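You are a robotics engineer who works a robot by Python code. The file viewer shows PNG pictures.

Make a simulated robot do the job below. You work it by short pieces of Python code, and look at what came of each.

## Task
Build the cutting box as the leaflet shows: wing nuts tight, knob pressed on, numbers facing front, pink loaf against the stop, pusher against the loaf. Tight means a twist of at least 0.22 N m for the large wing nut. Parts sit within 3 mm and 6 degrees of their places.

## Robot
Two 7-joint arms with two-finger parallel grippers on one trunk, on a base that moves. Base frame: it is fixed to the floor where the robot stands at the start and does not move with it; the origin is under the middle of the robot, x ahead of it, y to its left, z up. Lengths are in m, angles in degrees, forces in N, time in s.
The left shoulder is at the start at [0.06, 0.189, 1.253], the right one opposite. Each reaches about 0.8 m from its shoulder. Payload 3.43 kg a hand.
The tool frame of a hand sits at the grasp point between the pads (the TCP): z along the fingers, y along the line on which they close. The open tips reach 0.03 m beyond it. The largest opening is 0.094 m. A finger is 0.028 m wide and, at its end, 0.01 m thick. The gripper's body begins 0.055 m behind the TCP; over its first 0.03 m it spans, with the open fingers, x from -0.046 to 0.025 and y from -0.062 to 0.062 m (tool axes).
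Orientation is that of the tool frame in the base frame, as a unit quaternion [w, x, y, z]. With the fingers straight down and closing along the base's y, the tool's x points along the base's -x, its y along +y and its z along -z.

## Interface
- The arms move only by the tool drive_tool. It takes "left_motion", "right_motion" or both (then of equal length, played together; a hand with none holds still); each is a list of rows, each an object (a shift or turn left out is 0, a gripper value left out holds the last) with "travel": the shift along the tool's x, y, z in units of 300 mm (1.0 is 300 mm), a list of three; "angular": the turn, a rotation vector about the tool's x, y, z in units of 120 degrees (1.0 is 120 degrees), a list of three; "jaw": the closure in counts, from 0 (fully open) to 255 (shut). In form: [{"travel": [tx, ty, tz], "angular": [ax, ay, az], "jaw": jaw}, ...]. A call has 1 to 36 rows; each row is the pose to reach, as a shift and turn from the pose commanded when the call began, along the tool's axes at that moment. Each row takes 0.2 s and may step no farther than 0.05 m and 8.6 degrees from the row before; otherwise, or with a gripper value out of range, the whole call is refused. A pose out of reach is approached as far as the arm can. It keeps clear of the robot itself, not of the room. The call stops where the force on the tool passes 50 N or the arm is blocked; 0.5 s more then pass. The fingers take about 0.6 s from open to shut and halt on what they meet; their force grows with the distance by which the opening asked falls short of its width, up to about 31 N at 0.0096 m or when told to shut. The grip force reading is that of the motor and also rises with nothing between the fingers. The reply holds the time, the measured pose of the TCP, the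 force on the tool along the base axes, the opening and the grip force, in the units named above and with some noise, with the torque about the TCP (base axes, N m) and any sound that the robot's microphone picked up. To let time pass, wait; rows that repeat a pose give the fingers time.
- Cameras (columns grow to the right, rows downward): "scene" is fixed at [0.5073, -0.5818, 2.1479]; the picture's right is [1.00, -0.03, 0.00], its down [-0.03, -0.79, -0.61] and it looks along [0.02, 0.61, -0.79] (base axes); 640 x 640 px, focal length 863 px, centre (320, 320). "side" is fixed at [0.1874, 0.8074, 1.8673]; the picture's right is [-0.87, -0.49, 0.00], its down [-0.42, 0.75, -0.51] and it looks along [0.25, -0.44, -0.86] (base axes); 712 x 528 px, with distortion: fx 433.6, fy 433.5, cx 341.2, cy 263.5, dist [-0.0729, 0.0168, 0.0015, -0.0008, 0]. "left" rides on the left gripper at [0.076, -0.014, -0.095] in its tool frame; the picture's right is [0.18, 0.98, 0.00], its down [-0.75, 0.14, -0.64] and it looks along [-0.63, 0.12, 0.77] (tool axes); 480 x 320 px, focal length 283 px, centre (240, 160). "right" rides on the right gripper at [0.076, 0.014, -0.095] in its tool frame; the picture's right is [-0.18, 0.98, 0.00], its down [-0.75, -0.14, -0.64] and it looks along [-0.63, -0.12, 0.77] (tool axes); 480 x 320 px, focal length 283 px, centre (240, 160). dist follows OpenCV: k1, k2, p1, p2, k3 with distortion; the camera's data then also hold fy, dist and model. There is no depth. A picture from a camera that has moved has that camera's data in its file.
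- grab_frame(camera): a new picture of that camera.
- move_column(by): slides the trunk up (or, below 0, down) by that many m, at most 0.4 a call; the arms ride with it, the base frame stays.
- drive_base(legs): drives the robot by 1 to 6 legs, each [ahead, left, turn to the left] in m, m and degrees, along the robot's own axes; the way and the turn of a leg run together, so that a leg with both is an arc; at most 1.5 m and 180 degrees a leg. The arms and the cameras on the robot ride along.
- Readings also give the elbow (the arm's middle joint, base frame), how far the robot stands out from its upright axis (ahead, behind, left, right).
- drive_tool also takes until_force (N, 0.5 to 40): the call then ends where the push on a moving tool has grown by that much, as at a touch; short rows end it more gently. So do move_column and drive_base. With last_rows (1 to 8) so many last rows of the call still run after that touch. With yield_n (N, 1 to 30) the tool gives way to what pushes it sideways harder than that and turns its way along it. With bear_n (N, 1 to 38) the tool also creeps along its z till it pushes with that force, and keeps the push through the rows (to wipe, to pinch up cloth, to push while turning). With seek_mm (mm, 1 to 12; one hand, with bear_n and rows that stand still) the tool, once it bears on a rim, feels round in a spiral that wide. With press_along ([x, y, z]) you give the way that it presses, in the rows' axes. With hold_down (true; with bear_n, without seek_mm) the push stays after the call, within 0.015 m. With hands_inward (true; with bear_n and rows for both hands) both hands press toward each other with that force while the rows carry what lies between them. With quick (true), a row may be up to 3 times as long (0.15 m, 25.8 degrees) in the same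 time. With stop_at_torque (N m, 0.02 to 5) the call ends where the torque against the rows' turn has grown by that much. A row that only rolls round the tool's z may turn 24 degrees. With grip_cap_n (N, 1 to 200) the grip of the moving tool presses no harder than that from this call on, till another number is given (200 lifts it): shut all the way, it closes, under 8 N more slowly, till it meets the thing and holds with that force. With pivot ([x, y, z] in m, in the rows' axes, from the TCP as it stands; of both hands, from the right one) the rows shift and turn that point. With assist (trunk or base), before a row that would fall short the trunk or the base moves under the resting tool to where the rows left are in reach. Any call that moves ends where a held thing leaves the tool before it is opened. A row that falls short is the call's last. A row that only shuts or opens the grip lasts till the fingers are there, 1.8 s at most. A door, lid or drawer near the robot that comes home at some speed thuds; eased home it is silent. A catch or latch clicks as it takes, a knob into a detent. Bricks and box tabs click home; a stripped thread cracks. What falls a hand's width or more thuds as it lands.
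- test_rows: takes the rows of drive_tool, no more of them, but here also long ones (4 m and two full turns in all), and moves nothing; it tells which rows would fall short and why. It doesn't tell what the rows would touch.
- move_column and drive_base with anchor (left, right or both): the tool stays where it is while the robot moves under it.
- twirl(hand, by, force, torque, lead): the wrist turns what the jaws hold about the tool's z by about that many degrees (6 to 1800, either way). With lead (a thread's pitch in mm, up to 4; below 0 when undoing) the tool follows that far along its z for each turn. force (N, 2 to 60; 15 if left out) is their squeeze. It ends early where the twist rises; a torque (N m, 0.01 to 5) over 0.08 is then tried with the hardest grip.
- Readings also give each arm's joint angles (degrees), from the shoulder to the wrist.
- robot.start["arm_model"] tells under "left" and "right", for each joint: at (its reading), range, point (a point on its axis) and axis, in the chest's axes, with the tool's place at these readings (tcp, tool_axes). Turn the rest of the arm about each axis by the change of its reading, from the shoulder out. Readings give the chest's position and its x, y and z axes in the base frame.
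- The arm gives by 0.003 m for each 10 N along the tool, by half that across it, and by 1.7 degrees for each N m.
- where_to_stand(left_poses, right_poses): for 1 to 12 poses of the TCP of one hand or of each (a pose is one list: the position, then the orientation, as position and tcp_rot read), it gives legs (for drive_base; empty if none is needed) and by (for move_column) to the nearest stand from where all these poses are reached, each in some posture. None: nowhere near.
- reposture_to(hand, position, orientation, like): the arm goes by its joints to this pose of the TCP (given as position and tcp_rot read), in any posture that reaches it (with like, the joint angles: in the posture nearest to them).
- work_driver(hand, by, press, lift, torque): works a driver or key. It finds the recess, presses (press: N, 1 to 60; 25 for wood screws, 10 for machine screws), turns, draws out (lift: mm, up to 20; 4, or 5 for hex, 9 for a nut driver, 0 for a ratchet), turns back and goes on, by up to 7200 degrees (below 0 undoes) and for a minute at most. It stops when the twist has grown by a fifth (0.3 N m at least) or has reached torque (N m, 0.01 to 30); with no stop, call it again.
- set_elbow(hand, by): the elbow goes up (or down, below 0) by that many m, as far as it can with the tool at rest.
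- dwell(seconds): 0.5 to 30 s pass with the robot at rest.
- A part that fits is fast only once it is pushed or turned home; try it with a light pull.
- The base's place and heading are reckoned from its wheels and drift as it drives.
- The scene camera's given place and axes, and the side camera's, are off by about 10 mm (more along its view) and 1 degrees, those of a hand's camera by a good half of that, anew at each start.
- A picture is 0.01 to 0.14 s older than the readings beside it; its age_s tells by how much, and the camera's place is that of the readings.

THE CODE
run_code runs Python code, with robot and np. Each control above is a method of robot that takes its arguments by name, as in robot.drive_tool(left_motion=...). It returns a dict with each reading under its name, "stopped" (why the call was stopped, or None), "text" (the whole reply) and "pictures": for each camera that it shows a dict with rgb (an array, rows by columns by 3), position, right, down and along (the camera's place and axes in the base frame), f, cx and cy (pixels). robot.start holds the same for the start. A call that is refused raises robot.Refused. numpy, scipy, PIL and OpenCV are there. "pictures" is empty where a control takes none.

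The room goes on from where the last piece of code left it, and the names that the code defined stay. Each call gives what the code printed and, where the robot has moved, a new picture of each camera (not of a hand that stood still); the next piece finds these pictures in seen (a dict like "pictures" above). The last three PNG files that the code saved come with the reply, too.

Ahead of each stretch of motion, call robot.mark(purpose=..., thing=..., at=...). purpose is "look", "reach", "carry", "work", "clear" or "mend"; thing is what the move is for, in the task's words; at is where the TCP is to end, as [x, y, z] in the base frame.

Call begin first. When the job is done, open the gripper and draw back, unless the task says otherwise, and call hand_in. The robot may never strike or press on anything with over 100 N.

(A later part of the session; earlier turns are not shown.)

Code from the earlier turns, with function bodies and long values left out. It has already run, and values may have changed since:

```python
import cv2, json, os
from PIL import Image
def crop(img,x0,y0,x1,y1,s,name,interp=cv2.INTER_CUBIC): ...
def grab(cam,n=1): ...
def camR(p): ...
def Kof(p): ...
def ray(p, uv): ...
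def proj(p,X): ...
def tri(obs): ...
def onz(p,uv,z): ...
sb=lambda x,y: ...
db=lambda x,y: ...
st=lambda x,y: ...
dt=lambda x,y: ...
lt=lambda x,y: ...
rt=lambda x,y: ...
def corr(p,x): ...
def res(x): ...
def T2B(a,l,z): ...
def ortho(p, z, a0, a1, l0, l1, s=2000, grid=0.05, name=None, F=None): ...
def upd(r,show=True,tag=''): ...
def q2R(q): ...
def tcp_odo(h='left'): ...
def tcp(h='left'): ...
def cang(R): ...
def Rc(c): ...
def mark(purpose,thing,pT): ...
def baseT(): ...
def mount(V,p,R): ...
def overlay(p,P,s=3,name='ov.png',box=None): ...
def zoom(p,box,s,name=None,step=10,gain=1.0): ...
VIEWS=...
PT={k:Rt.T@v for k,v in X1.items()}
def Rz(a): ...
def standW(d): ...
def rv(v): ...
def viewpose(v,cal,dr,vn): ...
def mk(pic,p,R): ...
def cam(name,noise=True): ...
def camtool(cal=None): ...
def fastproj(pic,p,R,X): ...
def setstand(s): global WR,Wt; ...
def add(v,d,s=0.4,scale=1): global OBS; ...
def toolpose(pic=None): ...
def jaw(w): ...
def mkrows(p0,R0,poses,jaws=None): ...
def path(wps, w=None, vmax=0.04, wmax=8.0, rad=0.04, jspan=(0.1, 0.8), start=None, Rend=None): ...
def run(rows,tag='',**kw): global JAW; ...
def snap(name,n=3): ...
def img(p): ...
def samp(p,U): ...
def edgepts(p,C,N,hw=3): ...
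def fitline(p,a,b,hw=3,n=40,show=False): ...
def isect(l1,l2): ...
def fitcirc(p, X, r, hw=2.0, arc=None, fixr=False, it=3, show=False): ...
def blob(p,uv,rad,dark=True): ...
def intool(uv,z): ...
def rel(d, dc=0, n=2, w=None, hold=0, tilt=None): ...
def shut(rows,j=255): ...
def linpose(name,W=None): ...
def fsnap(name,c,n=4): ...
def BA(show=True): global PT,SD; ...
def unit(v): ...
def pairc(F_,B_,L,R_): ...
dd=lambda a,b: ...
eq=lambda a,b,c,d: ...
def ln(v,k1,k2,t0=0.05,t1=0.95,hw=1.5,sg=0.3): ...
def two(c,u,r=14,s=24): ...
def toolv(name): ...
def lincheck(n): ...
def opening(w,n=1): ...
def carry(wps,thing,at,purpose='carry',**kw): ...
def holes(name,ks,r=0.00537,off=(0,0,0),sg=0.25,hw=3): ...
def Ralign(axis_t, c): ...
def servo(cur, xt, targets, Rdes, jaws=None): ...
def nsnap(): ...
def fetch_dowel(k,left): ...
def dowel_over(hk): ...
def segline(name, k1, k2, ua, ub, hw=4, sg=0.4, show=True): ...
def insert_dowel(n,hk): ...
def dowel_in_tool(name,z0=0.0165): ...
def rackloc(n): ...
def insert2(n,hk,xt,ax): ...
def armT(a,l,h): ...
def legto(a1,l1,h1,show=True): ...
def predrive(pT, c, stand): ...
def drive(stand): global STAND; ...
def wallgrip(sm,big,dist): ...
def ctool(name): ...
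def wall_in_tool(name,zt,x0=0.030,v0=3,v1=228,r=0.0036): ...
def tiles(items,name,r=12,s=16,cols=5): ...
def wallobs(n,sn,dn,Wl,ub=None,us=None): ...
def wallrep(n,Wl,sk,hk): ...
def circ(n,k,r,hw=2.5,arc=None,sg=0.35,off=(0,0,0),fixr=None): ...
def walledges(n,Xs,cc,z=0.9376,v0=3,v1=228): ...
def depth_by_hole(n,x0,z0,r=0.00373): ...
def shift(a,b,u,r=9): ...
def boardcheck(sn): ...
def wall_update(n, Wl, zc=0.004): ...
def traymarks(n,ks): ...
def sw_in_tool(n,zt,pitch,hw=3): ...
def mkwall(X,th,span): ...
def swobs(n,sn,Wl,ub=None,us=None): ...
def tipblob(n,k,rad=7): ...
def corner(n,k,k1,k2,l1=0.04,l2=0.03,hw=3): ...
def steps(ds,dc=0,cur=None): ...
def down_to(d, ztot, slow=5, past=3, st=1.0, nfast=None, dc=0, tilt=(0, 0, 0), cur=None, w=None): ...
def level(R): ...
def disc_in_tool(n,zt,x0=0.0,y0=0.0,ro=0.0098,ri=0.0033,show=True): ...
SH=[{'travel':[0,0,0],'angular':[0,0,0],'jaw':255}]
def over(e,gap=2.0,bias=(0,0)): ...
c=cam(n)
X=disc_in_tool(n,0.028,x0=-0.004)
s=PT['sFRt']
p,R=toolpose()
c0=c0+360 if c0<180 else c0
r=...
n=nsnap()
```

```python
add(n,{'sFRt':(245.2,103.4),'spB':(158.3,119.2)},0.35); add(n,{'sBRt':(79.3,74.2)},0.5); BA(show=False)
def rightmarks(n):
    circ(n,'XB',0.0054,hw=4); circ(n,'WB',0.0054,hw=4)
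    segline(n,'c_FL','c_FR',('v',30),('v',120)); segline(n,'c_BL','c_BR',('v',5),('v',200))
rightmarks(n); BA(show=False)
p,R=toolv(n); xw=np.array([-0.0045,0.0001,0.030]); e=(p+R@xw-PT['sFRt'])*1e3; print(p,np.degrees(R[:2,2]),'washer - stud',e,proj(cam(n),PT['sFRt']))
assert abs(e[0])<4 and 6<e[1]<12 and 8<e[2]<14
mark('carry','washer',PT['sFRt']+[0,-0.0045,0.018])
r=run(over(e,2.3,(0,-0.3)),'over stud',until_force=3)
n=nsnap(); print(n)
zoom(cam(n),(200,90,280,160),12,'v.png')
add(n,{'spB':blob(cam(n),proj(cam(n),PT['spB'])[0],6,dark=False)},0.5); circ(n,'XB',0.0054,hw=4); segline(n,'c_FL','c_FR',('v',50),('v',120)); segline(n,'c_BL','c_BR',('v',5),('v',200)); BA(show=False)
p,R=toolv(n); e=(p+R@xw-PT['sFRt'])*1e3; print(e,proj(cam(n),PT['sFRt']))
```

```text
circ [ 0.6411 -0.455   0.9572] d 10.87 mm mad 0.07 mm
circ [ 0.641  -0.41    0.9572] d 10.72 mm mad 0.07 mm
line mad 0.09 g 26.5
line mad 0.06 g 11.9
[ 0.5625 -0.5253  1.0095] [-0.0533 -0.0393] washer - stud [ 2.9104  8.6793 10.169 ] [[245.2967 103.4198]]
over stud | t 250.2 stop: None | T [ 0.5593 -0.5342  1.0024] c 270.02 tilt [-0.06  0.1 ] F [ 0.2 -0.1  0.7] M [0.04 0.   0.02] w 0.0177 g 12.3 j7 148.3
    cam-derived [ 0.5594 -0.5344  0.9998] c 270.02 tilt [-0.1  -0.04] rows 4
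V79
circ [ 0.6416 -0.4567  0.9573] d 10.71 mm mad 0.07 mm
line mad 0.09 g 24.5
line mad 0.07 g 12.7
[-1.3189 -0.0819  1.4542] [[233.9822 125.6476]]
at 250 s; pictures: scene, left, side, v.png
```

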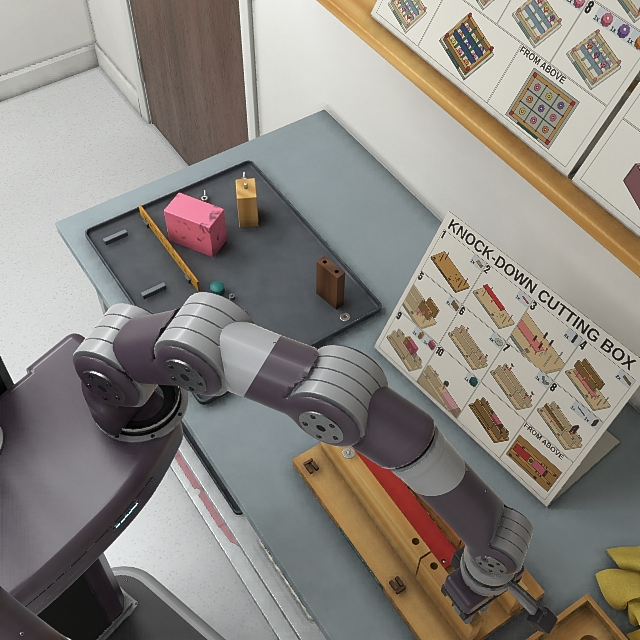

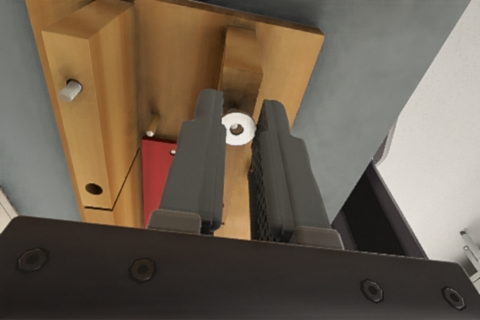

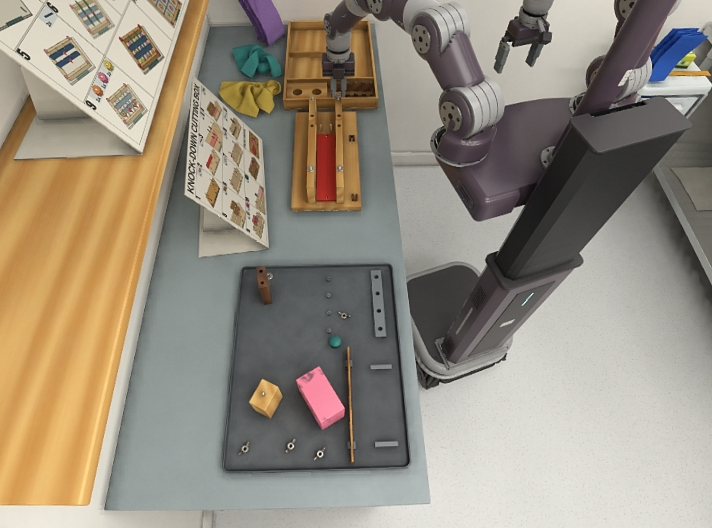

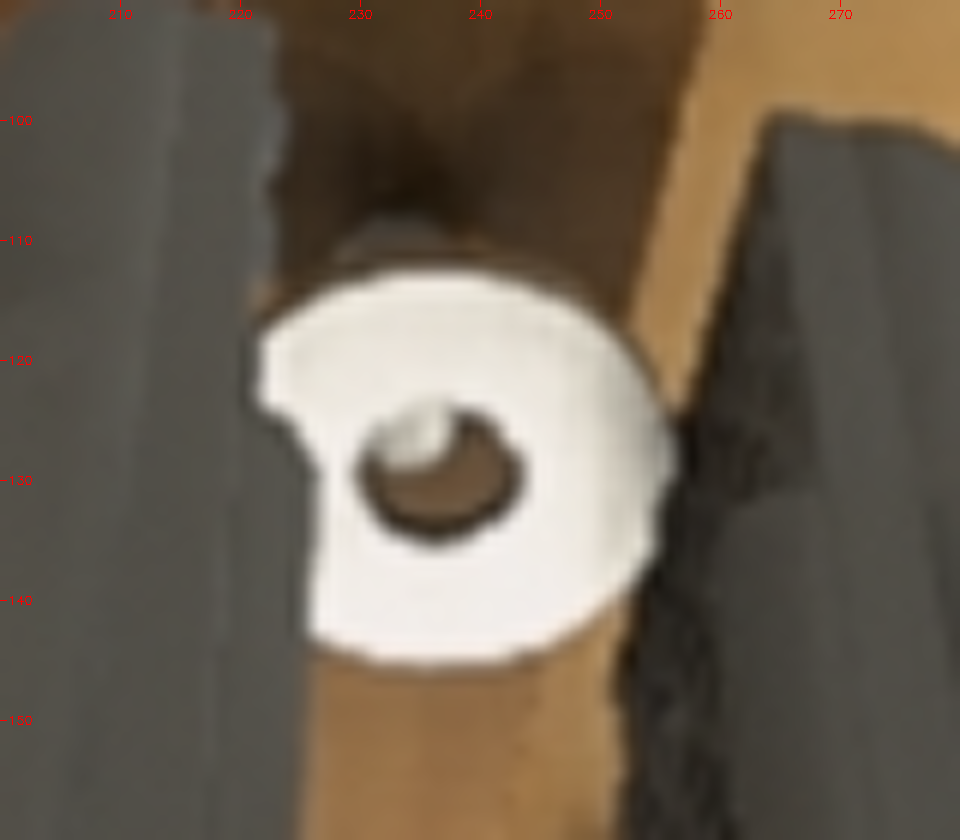

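```python
r=run(steps([(1.15,-0.3,-0.4)]),'centre')
n=nsnap(); print(n)
zoom(cam(n),(200,90,280,160),12,'v.png')
add(n,{'spB':blob(cam(n),proj(cam(n),PT['spB'])[0],6,dark=False)},0.5); circ(n,'XB',0.0054,hw=4); segline(n,'c_FL','c_FR',('v',50),('v',120)); segline(n,'c_BL','c_BR',('v',5),('v',200)); BA(show=False)
p,R=toolv(n); e=(p+R@xw-PT['sFRt'])*1e3; print(e,proj(cam(n),PT['sFRt']))
```

```text
centre | t 250.7 stop: None | T [ 0.5595 -0.5325  1.0014] c 270.01 tilt [-0.06  0.1 ] F [-0.7  0.4 -0.7] M [-0.01 -0.03 -0.01] w 0.0177 g 11.8 j7 148.3
    cam-derived [ 0.5585 -0.5348  0.9996] c 269.99 tilt [-0.12 -0.03] rows 1
V80
circ [ 0.6412 -0.4561  0.9572] d 10.80 mm mad 0.08 mm
line mad 0.1 g 24.6
line mad 0.06 g 13.3
[-1.4052 -0.2841  0.4807] [[233.7284 127.0159]]
at 251 s; pictures: scene, side, v.png
```

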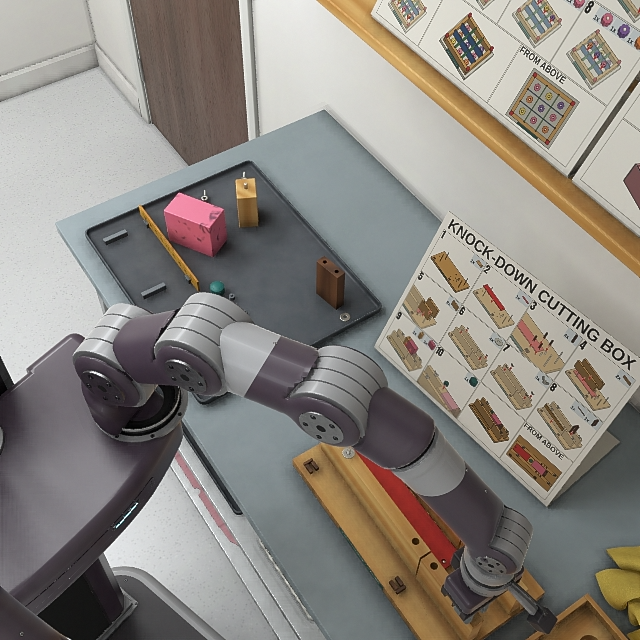

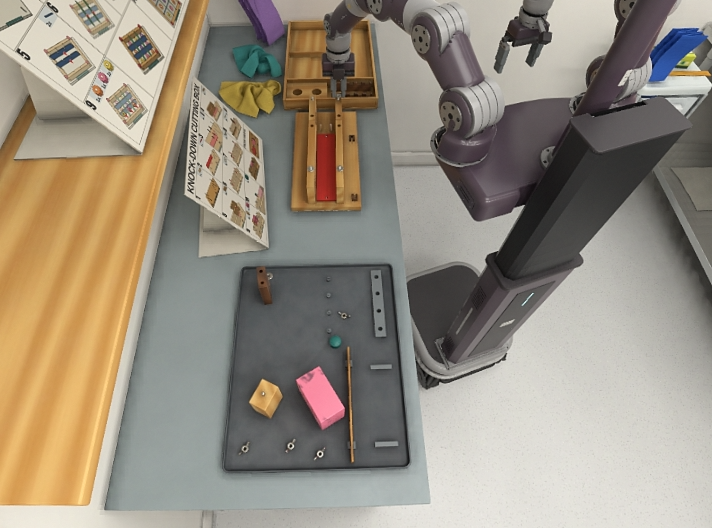

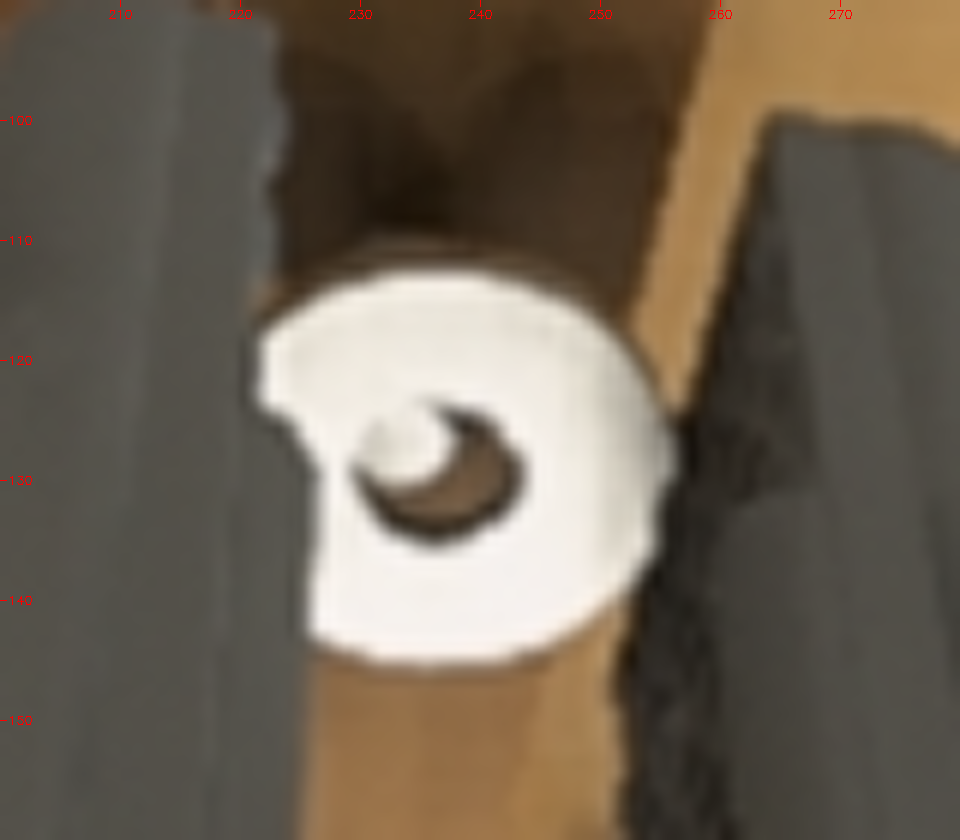

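```python
r=run(steps([(1.5,0,0)]),'centre')
n=nsnap(); print(n)
zoom(cam(n),(200,90,280,160),12,'v.png')
add(n,{'spB':blob(cam(n),proj(cam(n),PT['spB'])[0],6,dark=False)},0.5); circ(n,'XB',0.0054,hw=4); segline(n,'c_FL','c_FR',('v',50),('v',120)); segline(n,'c_BL','c_BR',('v',5),('v',200)); BA(show=False)
p,R=toolv(n); e=(p+R@xw-PT['sFRt'])*1e3; print(e,proj(cam(n),PT['sFRt']))
```

```text
centre | t 251.2 stop: None | T [ 0.5608 -0.5333  1.0006] c 270.01 tilt [-0.06  0.1 ] F [-0.3 -0.2 -0.1] M [0.   0.02 0.02] w 0.0177 g 12.0 j7 148.1
    cam-derived [ 0.5616 -0.5352  0.9998] c 270.05 tilt [-0.03  0.  ] rows 1
V81
circ [ 0.6421 -0.4549  0.9572] d 10.81 mm mad 0.08 mm
line mad 0.09 g 23.9
line mad 0.06 g 12.0
[ 0.9983 -1.1759  0.4241] [[238.0853 129.2827]]
at 251 s; pictures: scene, side, v.png
```

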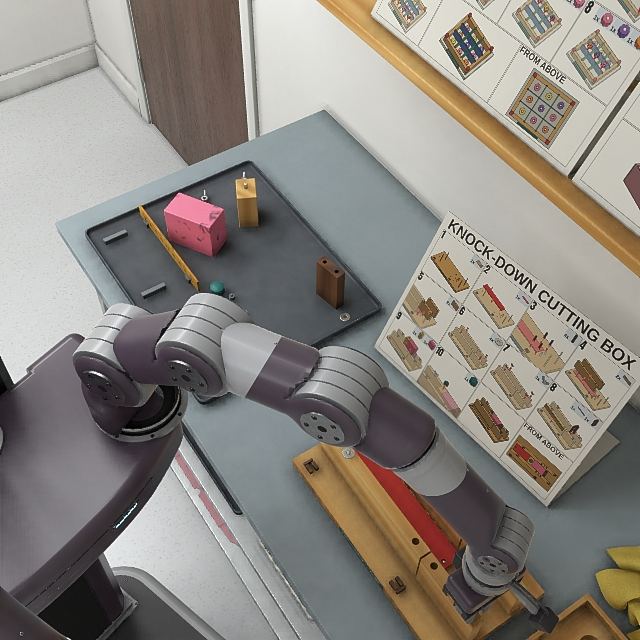

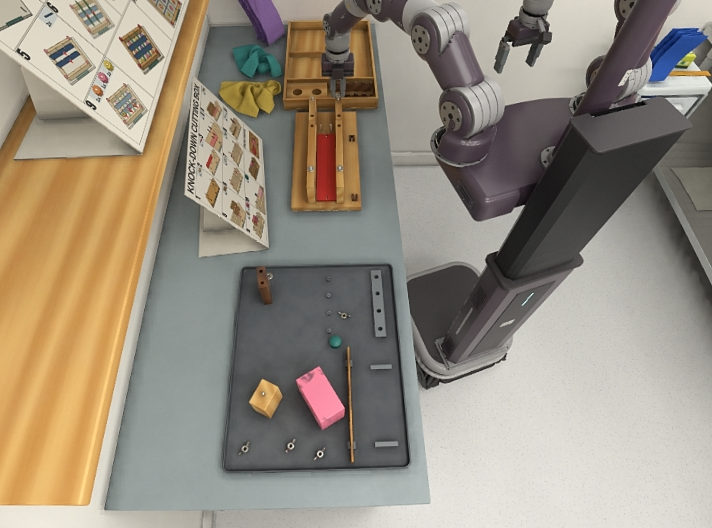

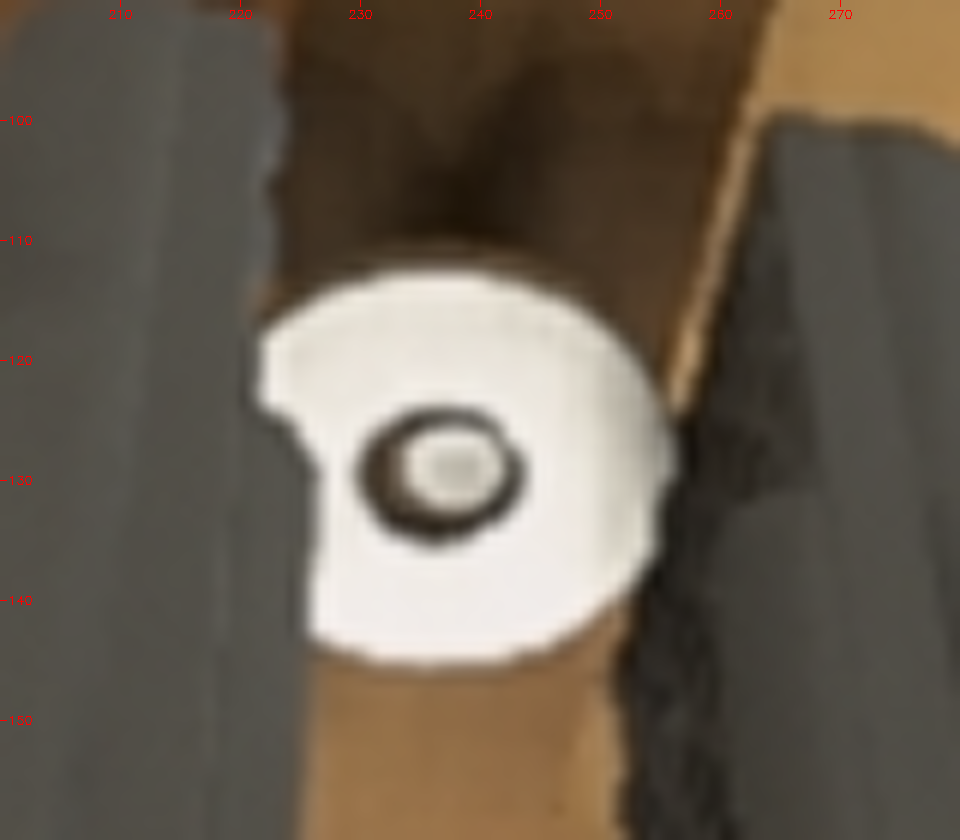

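```python
r=run(steps([(-0.85,0.6,-z) for z in [0.9,2.3,3.8,5.5,8,10.3,11.8,13.2,14.6]]),'washer down',until_force=3)
n=nsnap(); print(n); p,R=toolpose(); print('washer bottom',p+R@xw)
zoom(cam(n),(200,90,280,160),12,'v.png')
```

```text
washer down | t 253.3 stop: None | T [ 0.5596 -0.5324  0.9892] c 270.01 tilt [0.1  0.06] F [ 0.3 -0.1  3.3] M [ 0.02 -0.   -0.02] w 0.0177 g 12.3 j7 148.2
    cam-derived [ 0.5593 -0.5331  0.988 ] c 270.13 tilt [-0.1  -0.06] rows 9
V82
washer bottom [ 0.5592 -0.5287  0.958 ]
at 253 s; pictures: scene, left, side, v.png
```

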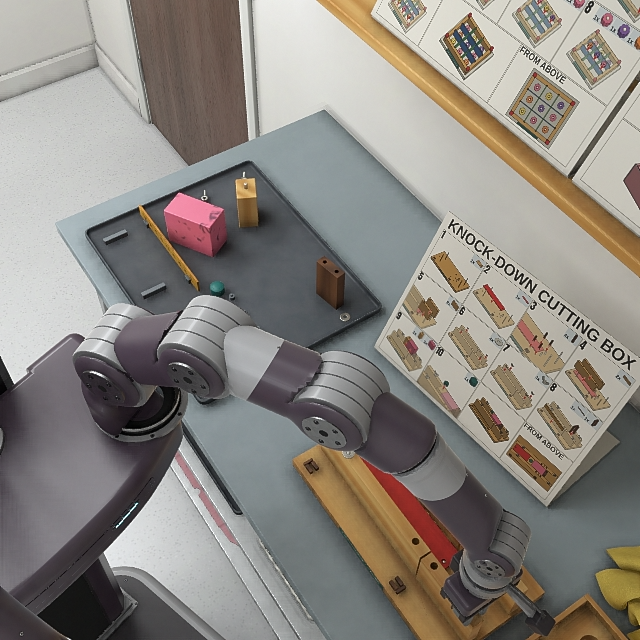

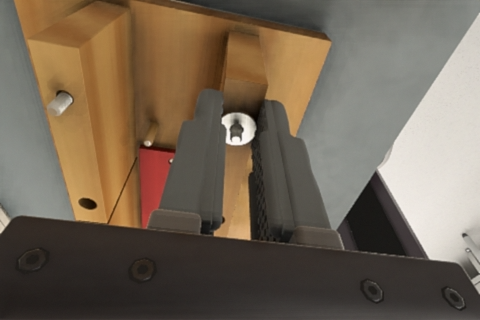

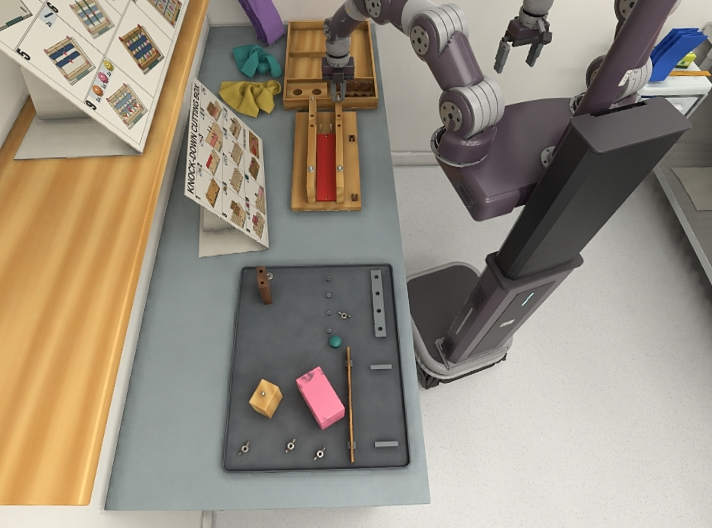

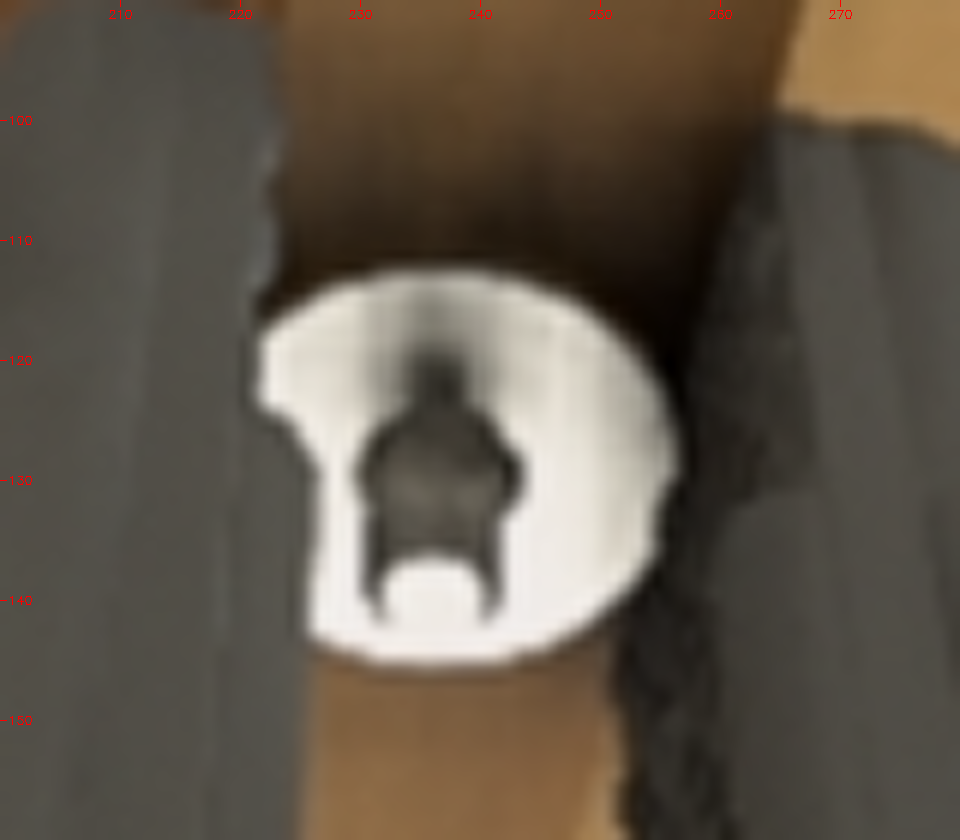

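```python
mark('clear','washer',np.array([p[0],p[1],1.025]))
run(opening(0.028),'open'); n=nsnap()
print({k:PT[k] for k in ['w4','stop1','stop2']})
good=[]
for v in VIEWS:
    if VIEWS[v]['cam']!='left': continue
    c=cam(v); d=PT['w4']-c['position']
    if d@c['along']<0.02: continue
    u=proj(c,PT['w4'])[0]
    if 0<u[0]<480 and 0<u[1]<230: good.append(v); print(v,u.round(0),round(np.linalg.norm(d),3),c['position'].round(3))
fsnap('S83','scene'); fsnap('D83','side')
a=zoom(cam('S83'),(300,245,390,345),9); b=zoom(cam('D83'),(235,250,315,325),12); Image.fromarray(np.hstack([a,b])).save('v.png')
```

```text
open | t 253.9 stop: None | T [ 0.5606 -0.5324  0.9866] c 270.01 tilt [-0.06  0.1 ] F [-0.1 -0.5 -0.7] M [ 0.   -0.01  0.03] w 0.0277 g 0.0 j7 148.2
    cam-derived [ 0.5593 -0.5338  0.986 ] c 270.08 tilt [-0.15  0.08] rows 1
{'w4': array([0.7519, 0.0514, 0.8654]), 'stop1': array([0.7501, 0.1209, 0.9582]), 'stop2': array([0.7556, 0.0897, 0.9584])}
V1 [367. 107.] 0.395 [0.516 0.015 1.18 ]
V2 [394. 145.] 0.335 [0.516 0.015 1.101]
V26 [257. 176.] 0.327 [0.715 0.272 1.103]
V27 [264. 221.] 0.314 [0.704 0.294 1.059]
V44 [315. 201.] 0.318 [0.628 0.261 1.07 ]
V71 [ 58. 225.] 0.457 [ 0.573 -0.298  1.1  ]
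at 254 s; pictures: scene, left, side, v.png
```

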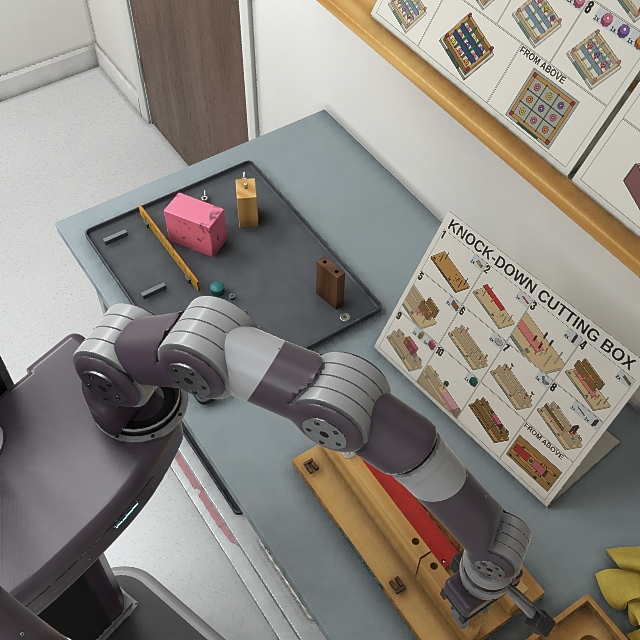

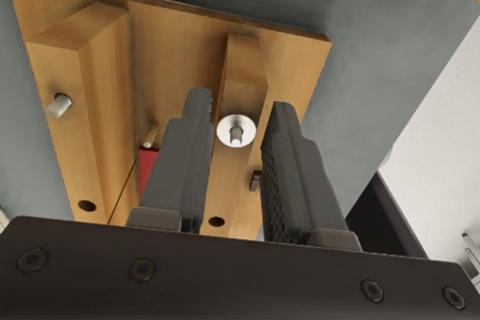

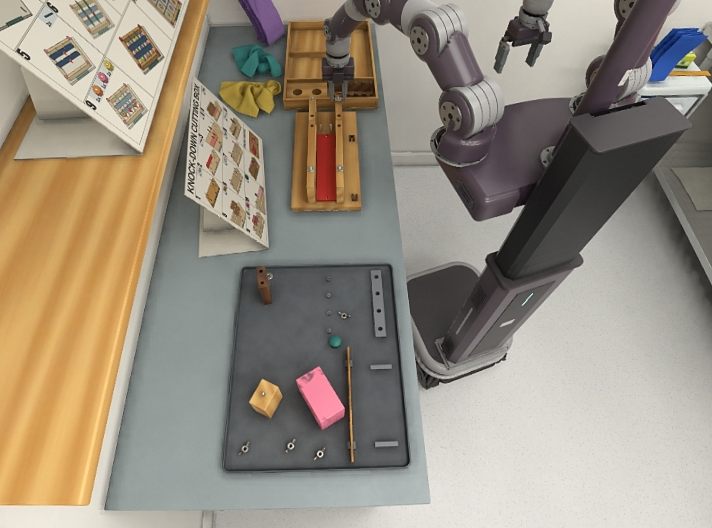

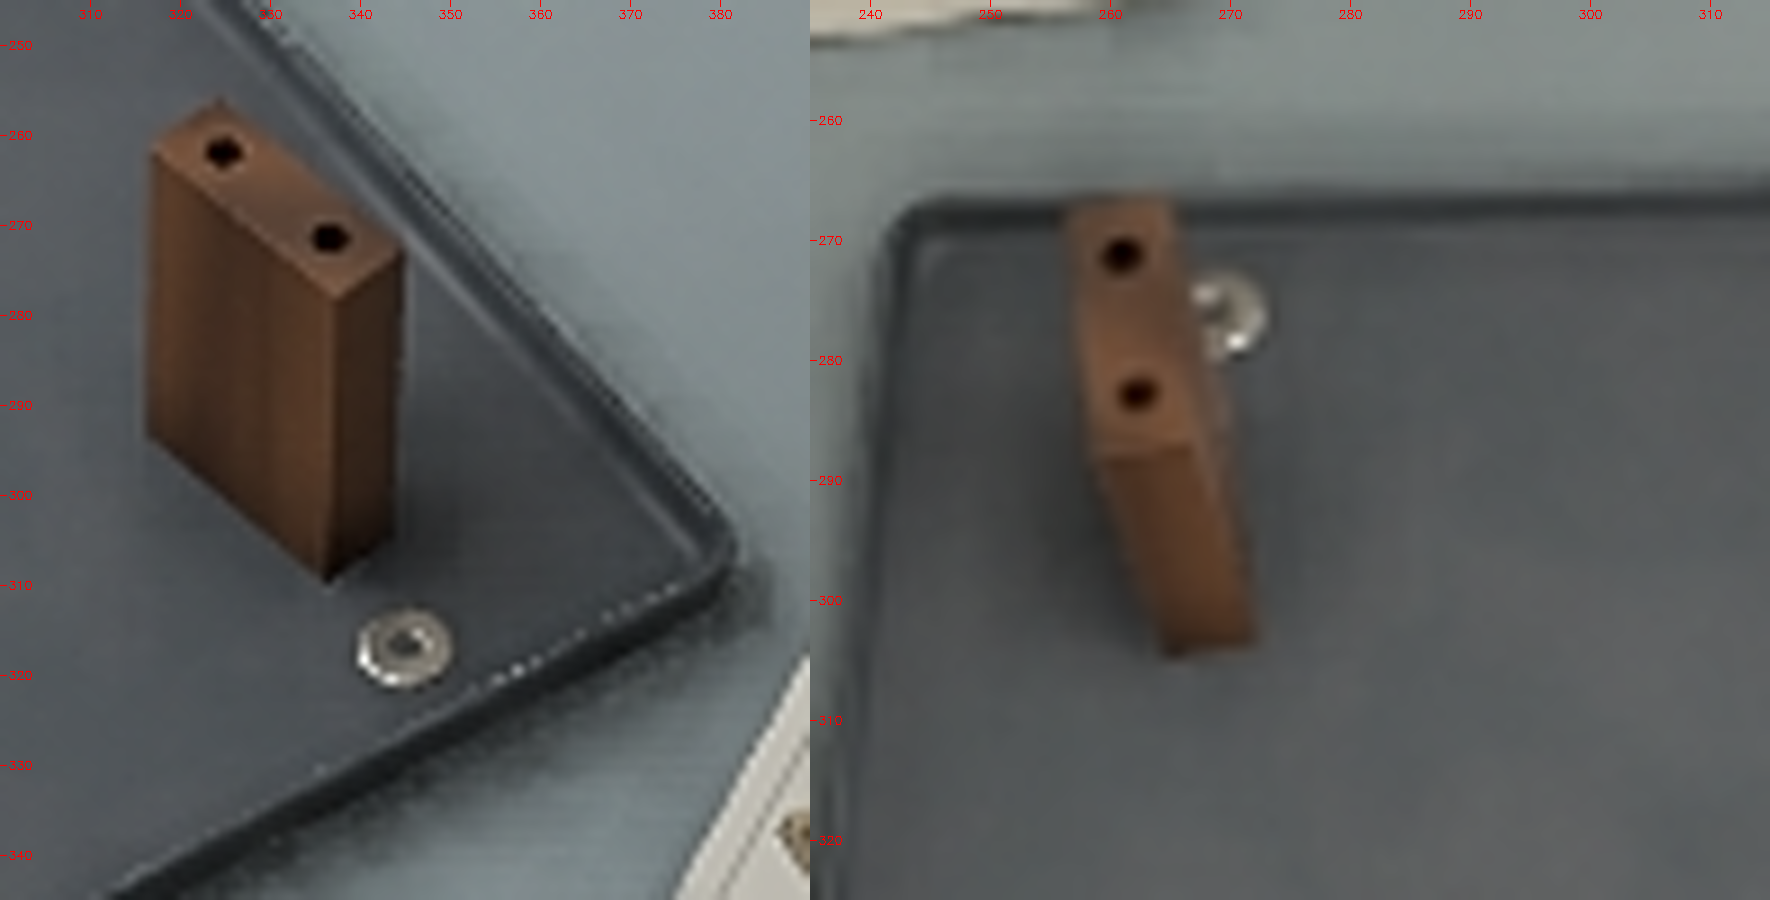

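```python
S=cam('S83'); D=cam('D83')
top={'nearFront':((337.3,278.2),(265.0,266.7)),'nearBack':((345.0,272.3),(256.2,267.2)),'farFront':((316.4,261.7),(267.0,286.8)),'farBack':((324.3,256.0),(258.7,287.8))}
for k,(a,b) in top.items(): print(k,onz(S,a,0.9583),onz(D,b,0.9583))
for uv in [(336.5,309.7),(343.8,304.3),(316.2,293.3)]: print('foot',onz(S,uv,0.8633))
for uv in [(335.5,330.5),(355,320.5),(372,311.5)]: print('rim inner top',onz(S,uv,0.875),onz(S,uv,0.872))
for uv in [(280,269.0),(300,268.7)]: print('rim inner foot',onz(D,uv,0.8633))
for uv in [(280,266.0),(300,265.6)]: print('rim top',onz(D,uv,0.875))
print({k:PT[k].round(3) for k in PT if k[0]=='l' and k[1].isdigit()})
print('leaflet top-left',tri([(S,(449.3,211.0)),(D,(199.5,255.0))]) if False else '')
a=zoom(cam('V1'),(330,60,420,140),10,gain=1.2); b=zoom(cam('V2'),(350,90,440,170),10,gain=1.2); Image.fromarray(np.hstack([a,b])).save('v.png')
zoom(D,(170,60,300,280),5,'d.png',step=20)
```

```text
nearFront [0.7476 0.0754 0.9583] [0.747  0.077  0.9583]
nearBack [0.7675 0.0796 0.9583] [0.7682 0.078  0.9583]
farFront [0.7375 0.13   0.9583] [0.7386 0.1317 0.9583]
farBack [0.7577 0.1339 0.9583] [0.758  0.134  0.9583]
foot [0.7492 0.0763 0.8633]
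foot [0.7686 0.0797 0.8633]
foot [0.7388 0.1317 0.8633]
rim inner top [0.7144 0.0286 0.875 ] [0.7158 0.0304 0.872 ]
rim inner top [0.7586 0.0282 0.875 ] [0.76   0.0301 0.872 ]
rim inner top [0.7981 0.0284 0.875 ] [0.7996 0.0303 0.872 ]
rim inner foot [0.7245 0.0301 0.8633]
rim inner foot [0.6713 0.0302 0.8633]
rim top [0.7232 0.0276 0.875 ]
rim top [0.6704 0.0275 0.875 ]
{'l6L': array([ 0.598, -0.193,  0.982]), 'l6R': array([ 0.598, -0.443,  0.982]), 'l7L': array([ 0.604, -0.189,  0.895]), 'l7R': array([ 0.602, -0.439,  0.895]), 'l8L': array([ 0.6  , -0.188,  0.892]), 'l8R': array([ 0.6  , -0.439,  0.893]), 'l9L': array([ 0.601, -0.188,  0.887]), 'l9R': array([ 0.601, -0.438,  0.888])}
leaflet top-left 
at 254 s; pictures: v.png, d.png
```

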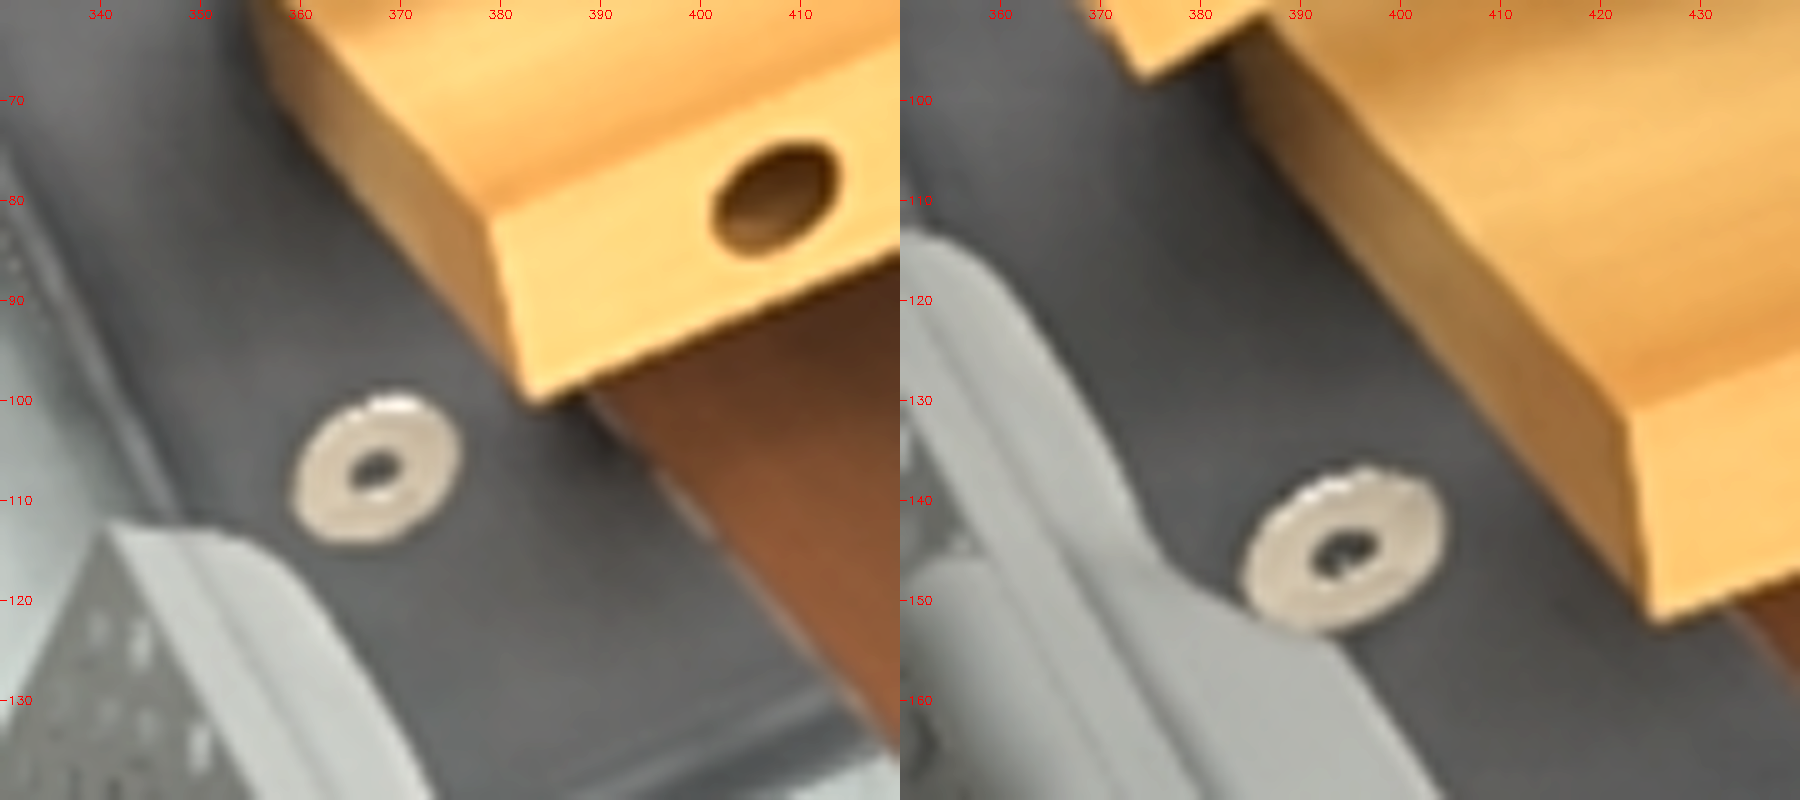

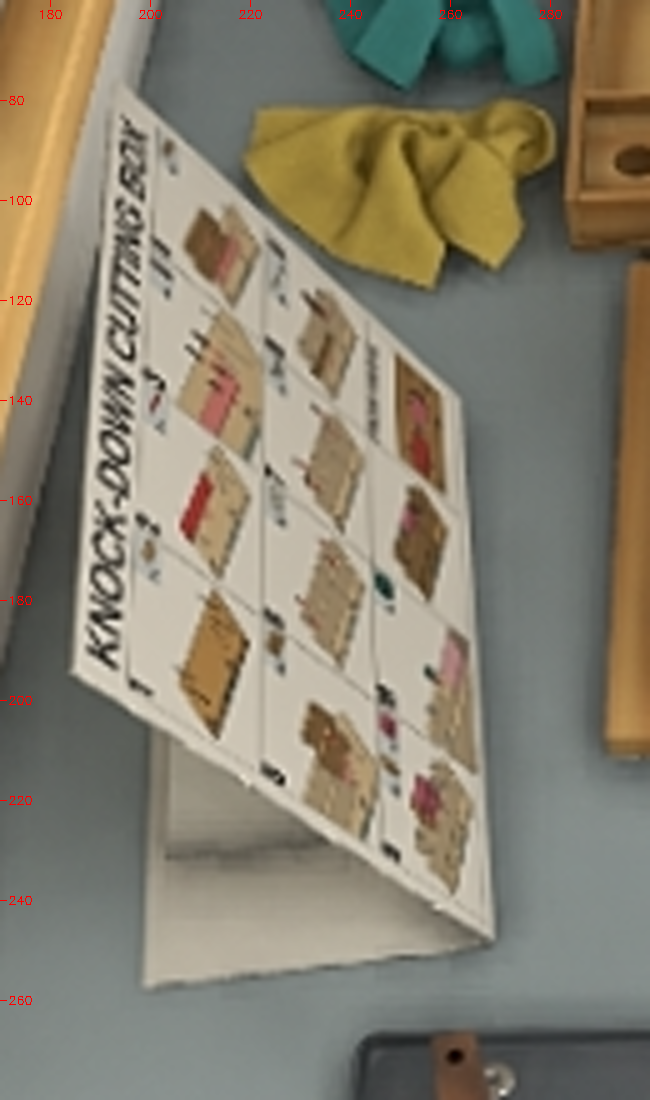

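```python
p,R=toolpose()
r=carry([(p[0],p[1],1.03,270),(0.66,-0.04,1.03,120),(0.745,0.045,1.02,90),(0.745,0.045,0.938,90)],'washer',np.array([0.752,0.0465,0.894]),purpose='reach',w=0.030,rad=0.045,jspan=(0.2,0.7),wmax=8.4)
n=nsnap(); print(n)
Image.fromarray(cv2.resize(cam(n)['rgb'],None,fx=3,fy=3,interpolation=cv2.INTER_CUBIC)).save('v.png')
```

```text
reach washer | t 260.5 stop: None | T [0.7479 0.046  0.9409] c 90.16 tilt [0.1  0.06] F [ 0.4  0.  -0.2] M [-0.02  0.01  0.01] w 0.0287 g 0.1 j7 -108.2
    cam-derived [0.7462 0.0456 0.94  ] c 90.14 tilt [ 0.03 -0.03] rows 27
V84
at 261 s; pictures: scene, left, side, v.png
```

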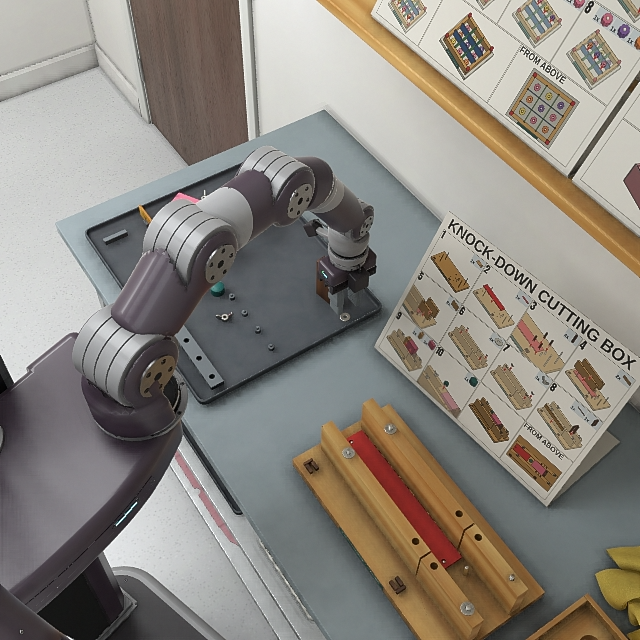

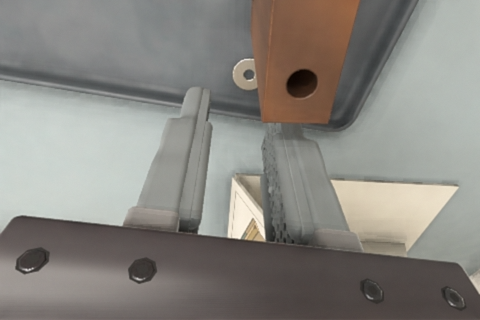

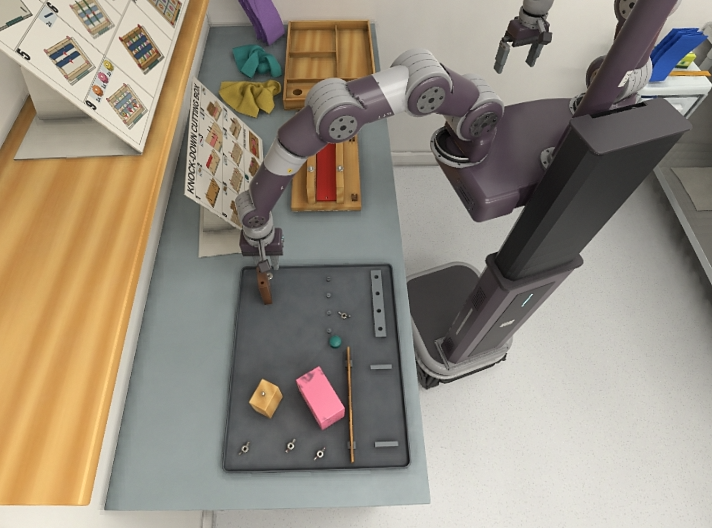

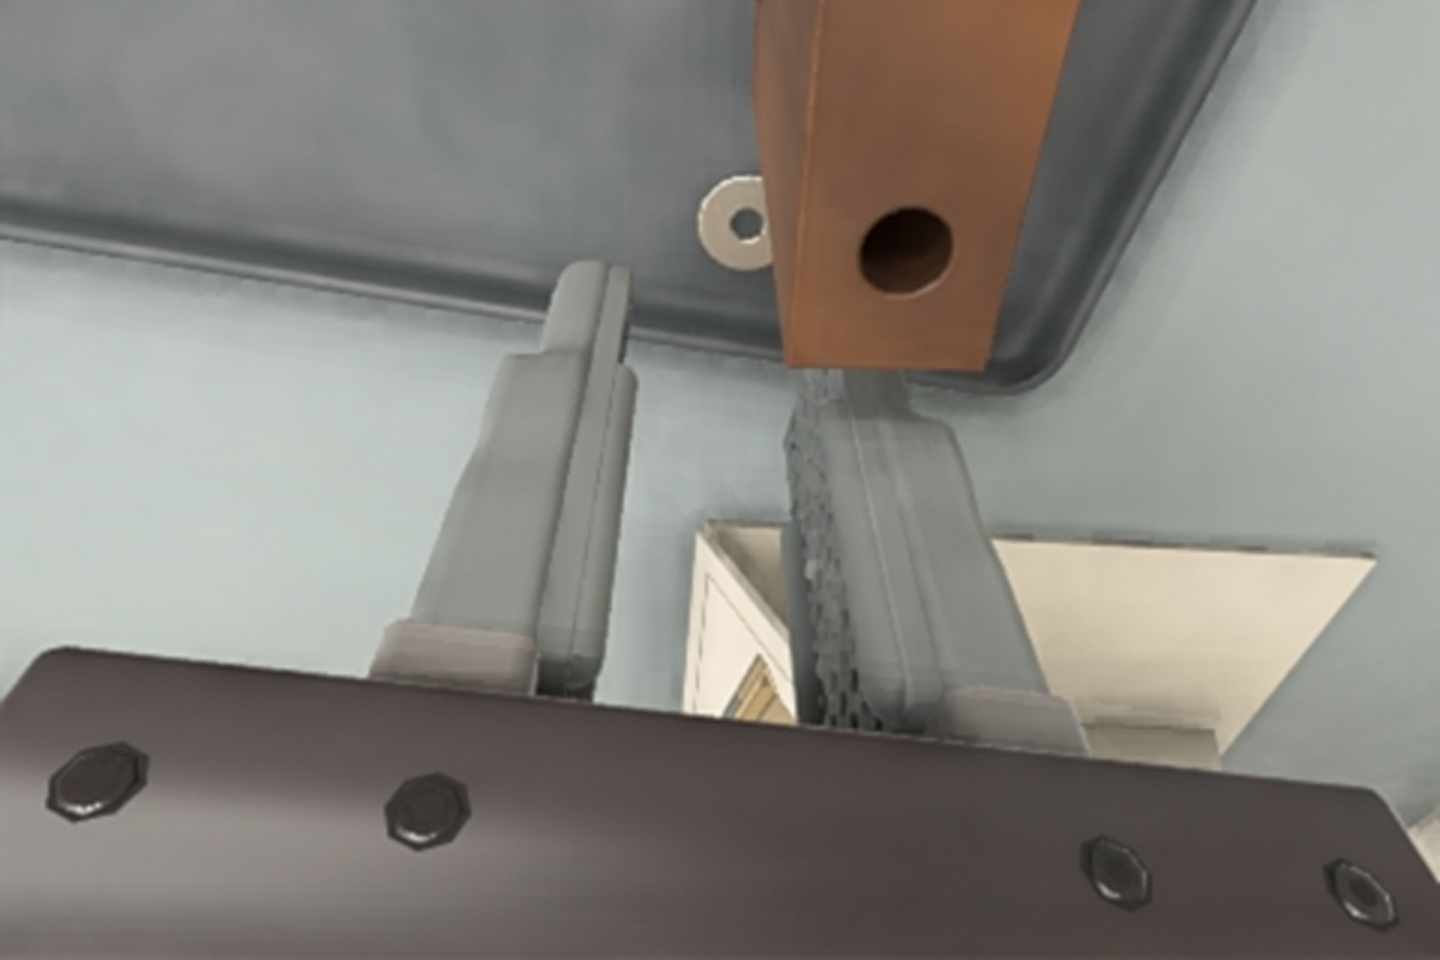

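```python
c=cam(n); u,X,rr=fitcirc(c,onz(c,(248.7,74.4),0.8654),0.0033,hw=2.5,show=True); add(n,{'w4':u},0.3)
u2,X2,rr=fitcirc(c,onz(c,(302.3,83.8),0.9583),0.0045,hw=4,show=True); add(n,{'stop2':u2},0.4)
BA(show=False); c=cam(n); p,R=toolv(n); print(p,PT['w4'],PT['stop2'],'w4 in tool',R.T@(PT['w4']-p))
for uv in [(262.5,122.3),(328.3,123.3)]: X=onz(c,uv,PT['stop2'][2]); print('stop corner',X,R.T@(X-p))
for uv,z in [((230,97),0.8633),((230,104),0.8633),((230,110),0.8633),((230,113),0.875),((230,116.5),0.875),((230,113),0.872)]: X=onz(c,uv,z); print('rim',uv,X,R.T@(X-p))
zoom(c,(190,50,290,130),12,'v.png',gain=1.6)
ct=ctool(n)
for uv in [(100,222.3),(400,255)]: print('body edge',[onz(ct,uv,z).round(4) for z in(-0.055,-0.058)])
```

```text
circ [0.7519 0.051  0.8654] d 6.53 mm mad 0.06 mm
circ [0.7552 0.0892 0.9583] d 8.24 mm mad 0.03 mm
[0.7464 0.046  0.94  ] [0.7521 0.0514 0.8653] [0.7554 0.0896 0.9584] w4 in tool [0.0054 0.0057 0.0747]
stop corner [0.7479 0.076  0.9584] [ 0.03    0.0016 -0.0184]
stop corner [0.7672 0.0793 0.9584] [ 0.0333  0.0209 -0.0184]
rim (230, 97) [0.7436 0.0336 0.8633] [-0.0124 -0.0029  0.0767]
rim (230, 104) [0.7444 0.0286 0.8633] [-0.0174 -0.002   0.0768]
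rim (230, 110) [0.7452 0.0242 0.8633] [-0.0218 -0.0013  0.0768]
rim (230, 113) [0.7447 0.0287 0.875 ] [-0.0173 -0.0018  0.0651]
rim (230, 116.5) [0.7451 0.0263 0.875 ] [-0.0198 -0.0014  0.0651]
rim (230, 113) [0.7449 0.027  0.872 ] [-0.019  -0.0016  0.0681]
body edge [array([ 0.0239, -0.0319, -0.055 ]), array([ 0.0281, -0.0304, -0.058 ])]
body edge [array([ 0.0239,  0.0321, -0.055 ]), array([ 0.0281,  0.0281, -0.058 ])]
at 261 s; pictures: v.png
```

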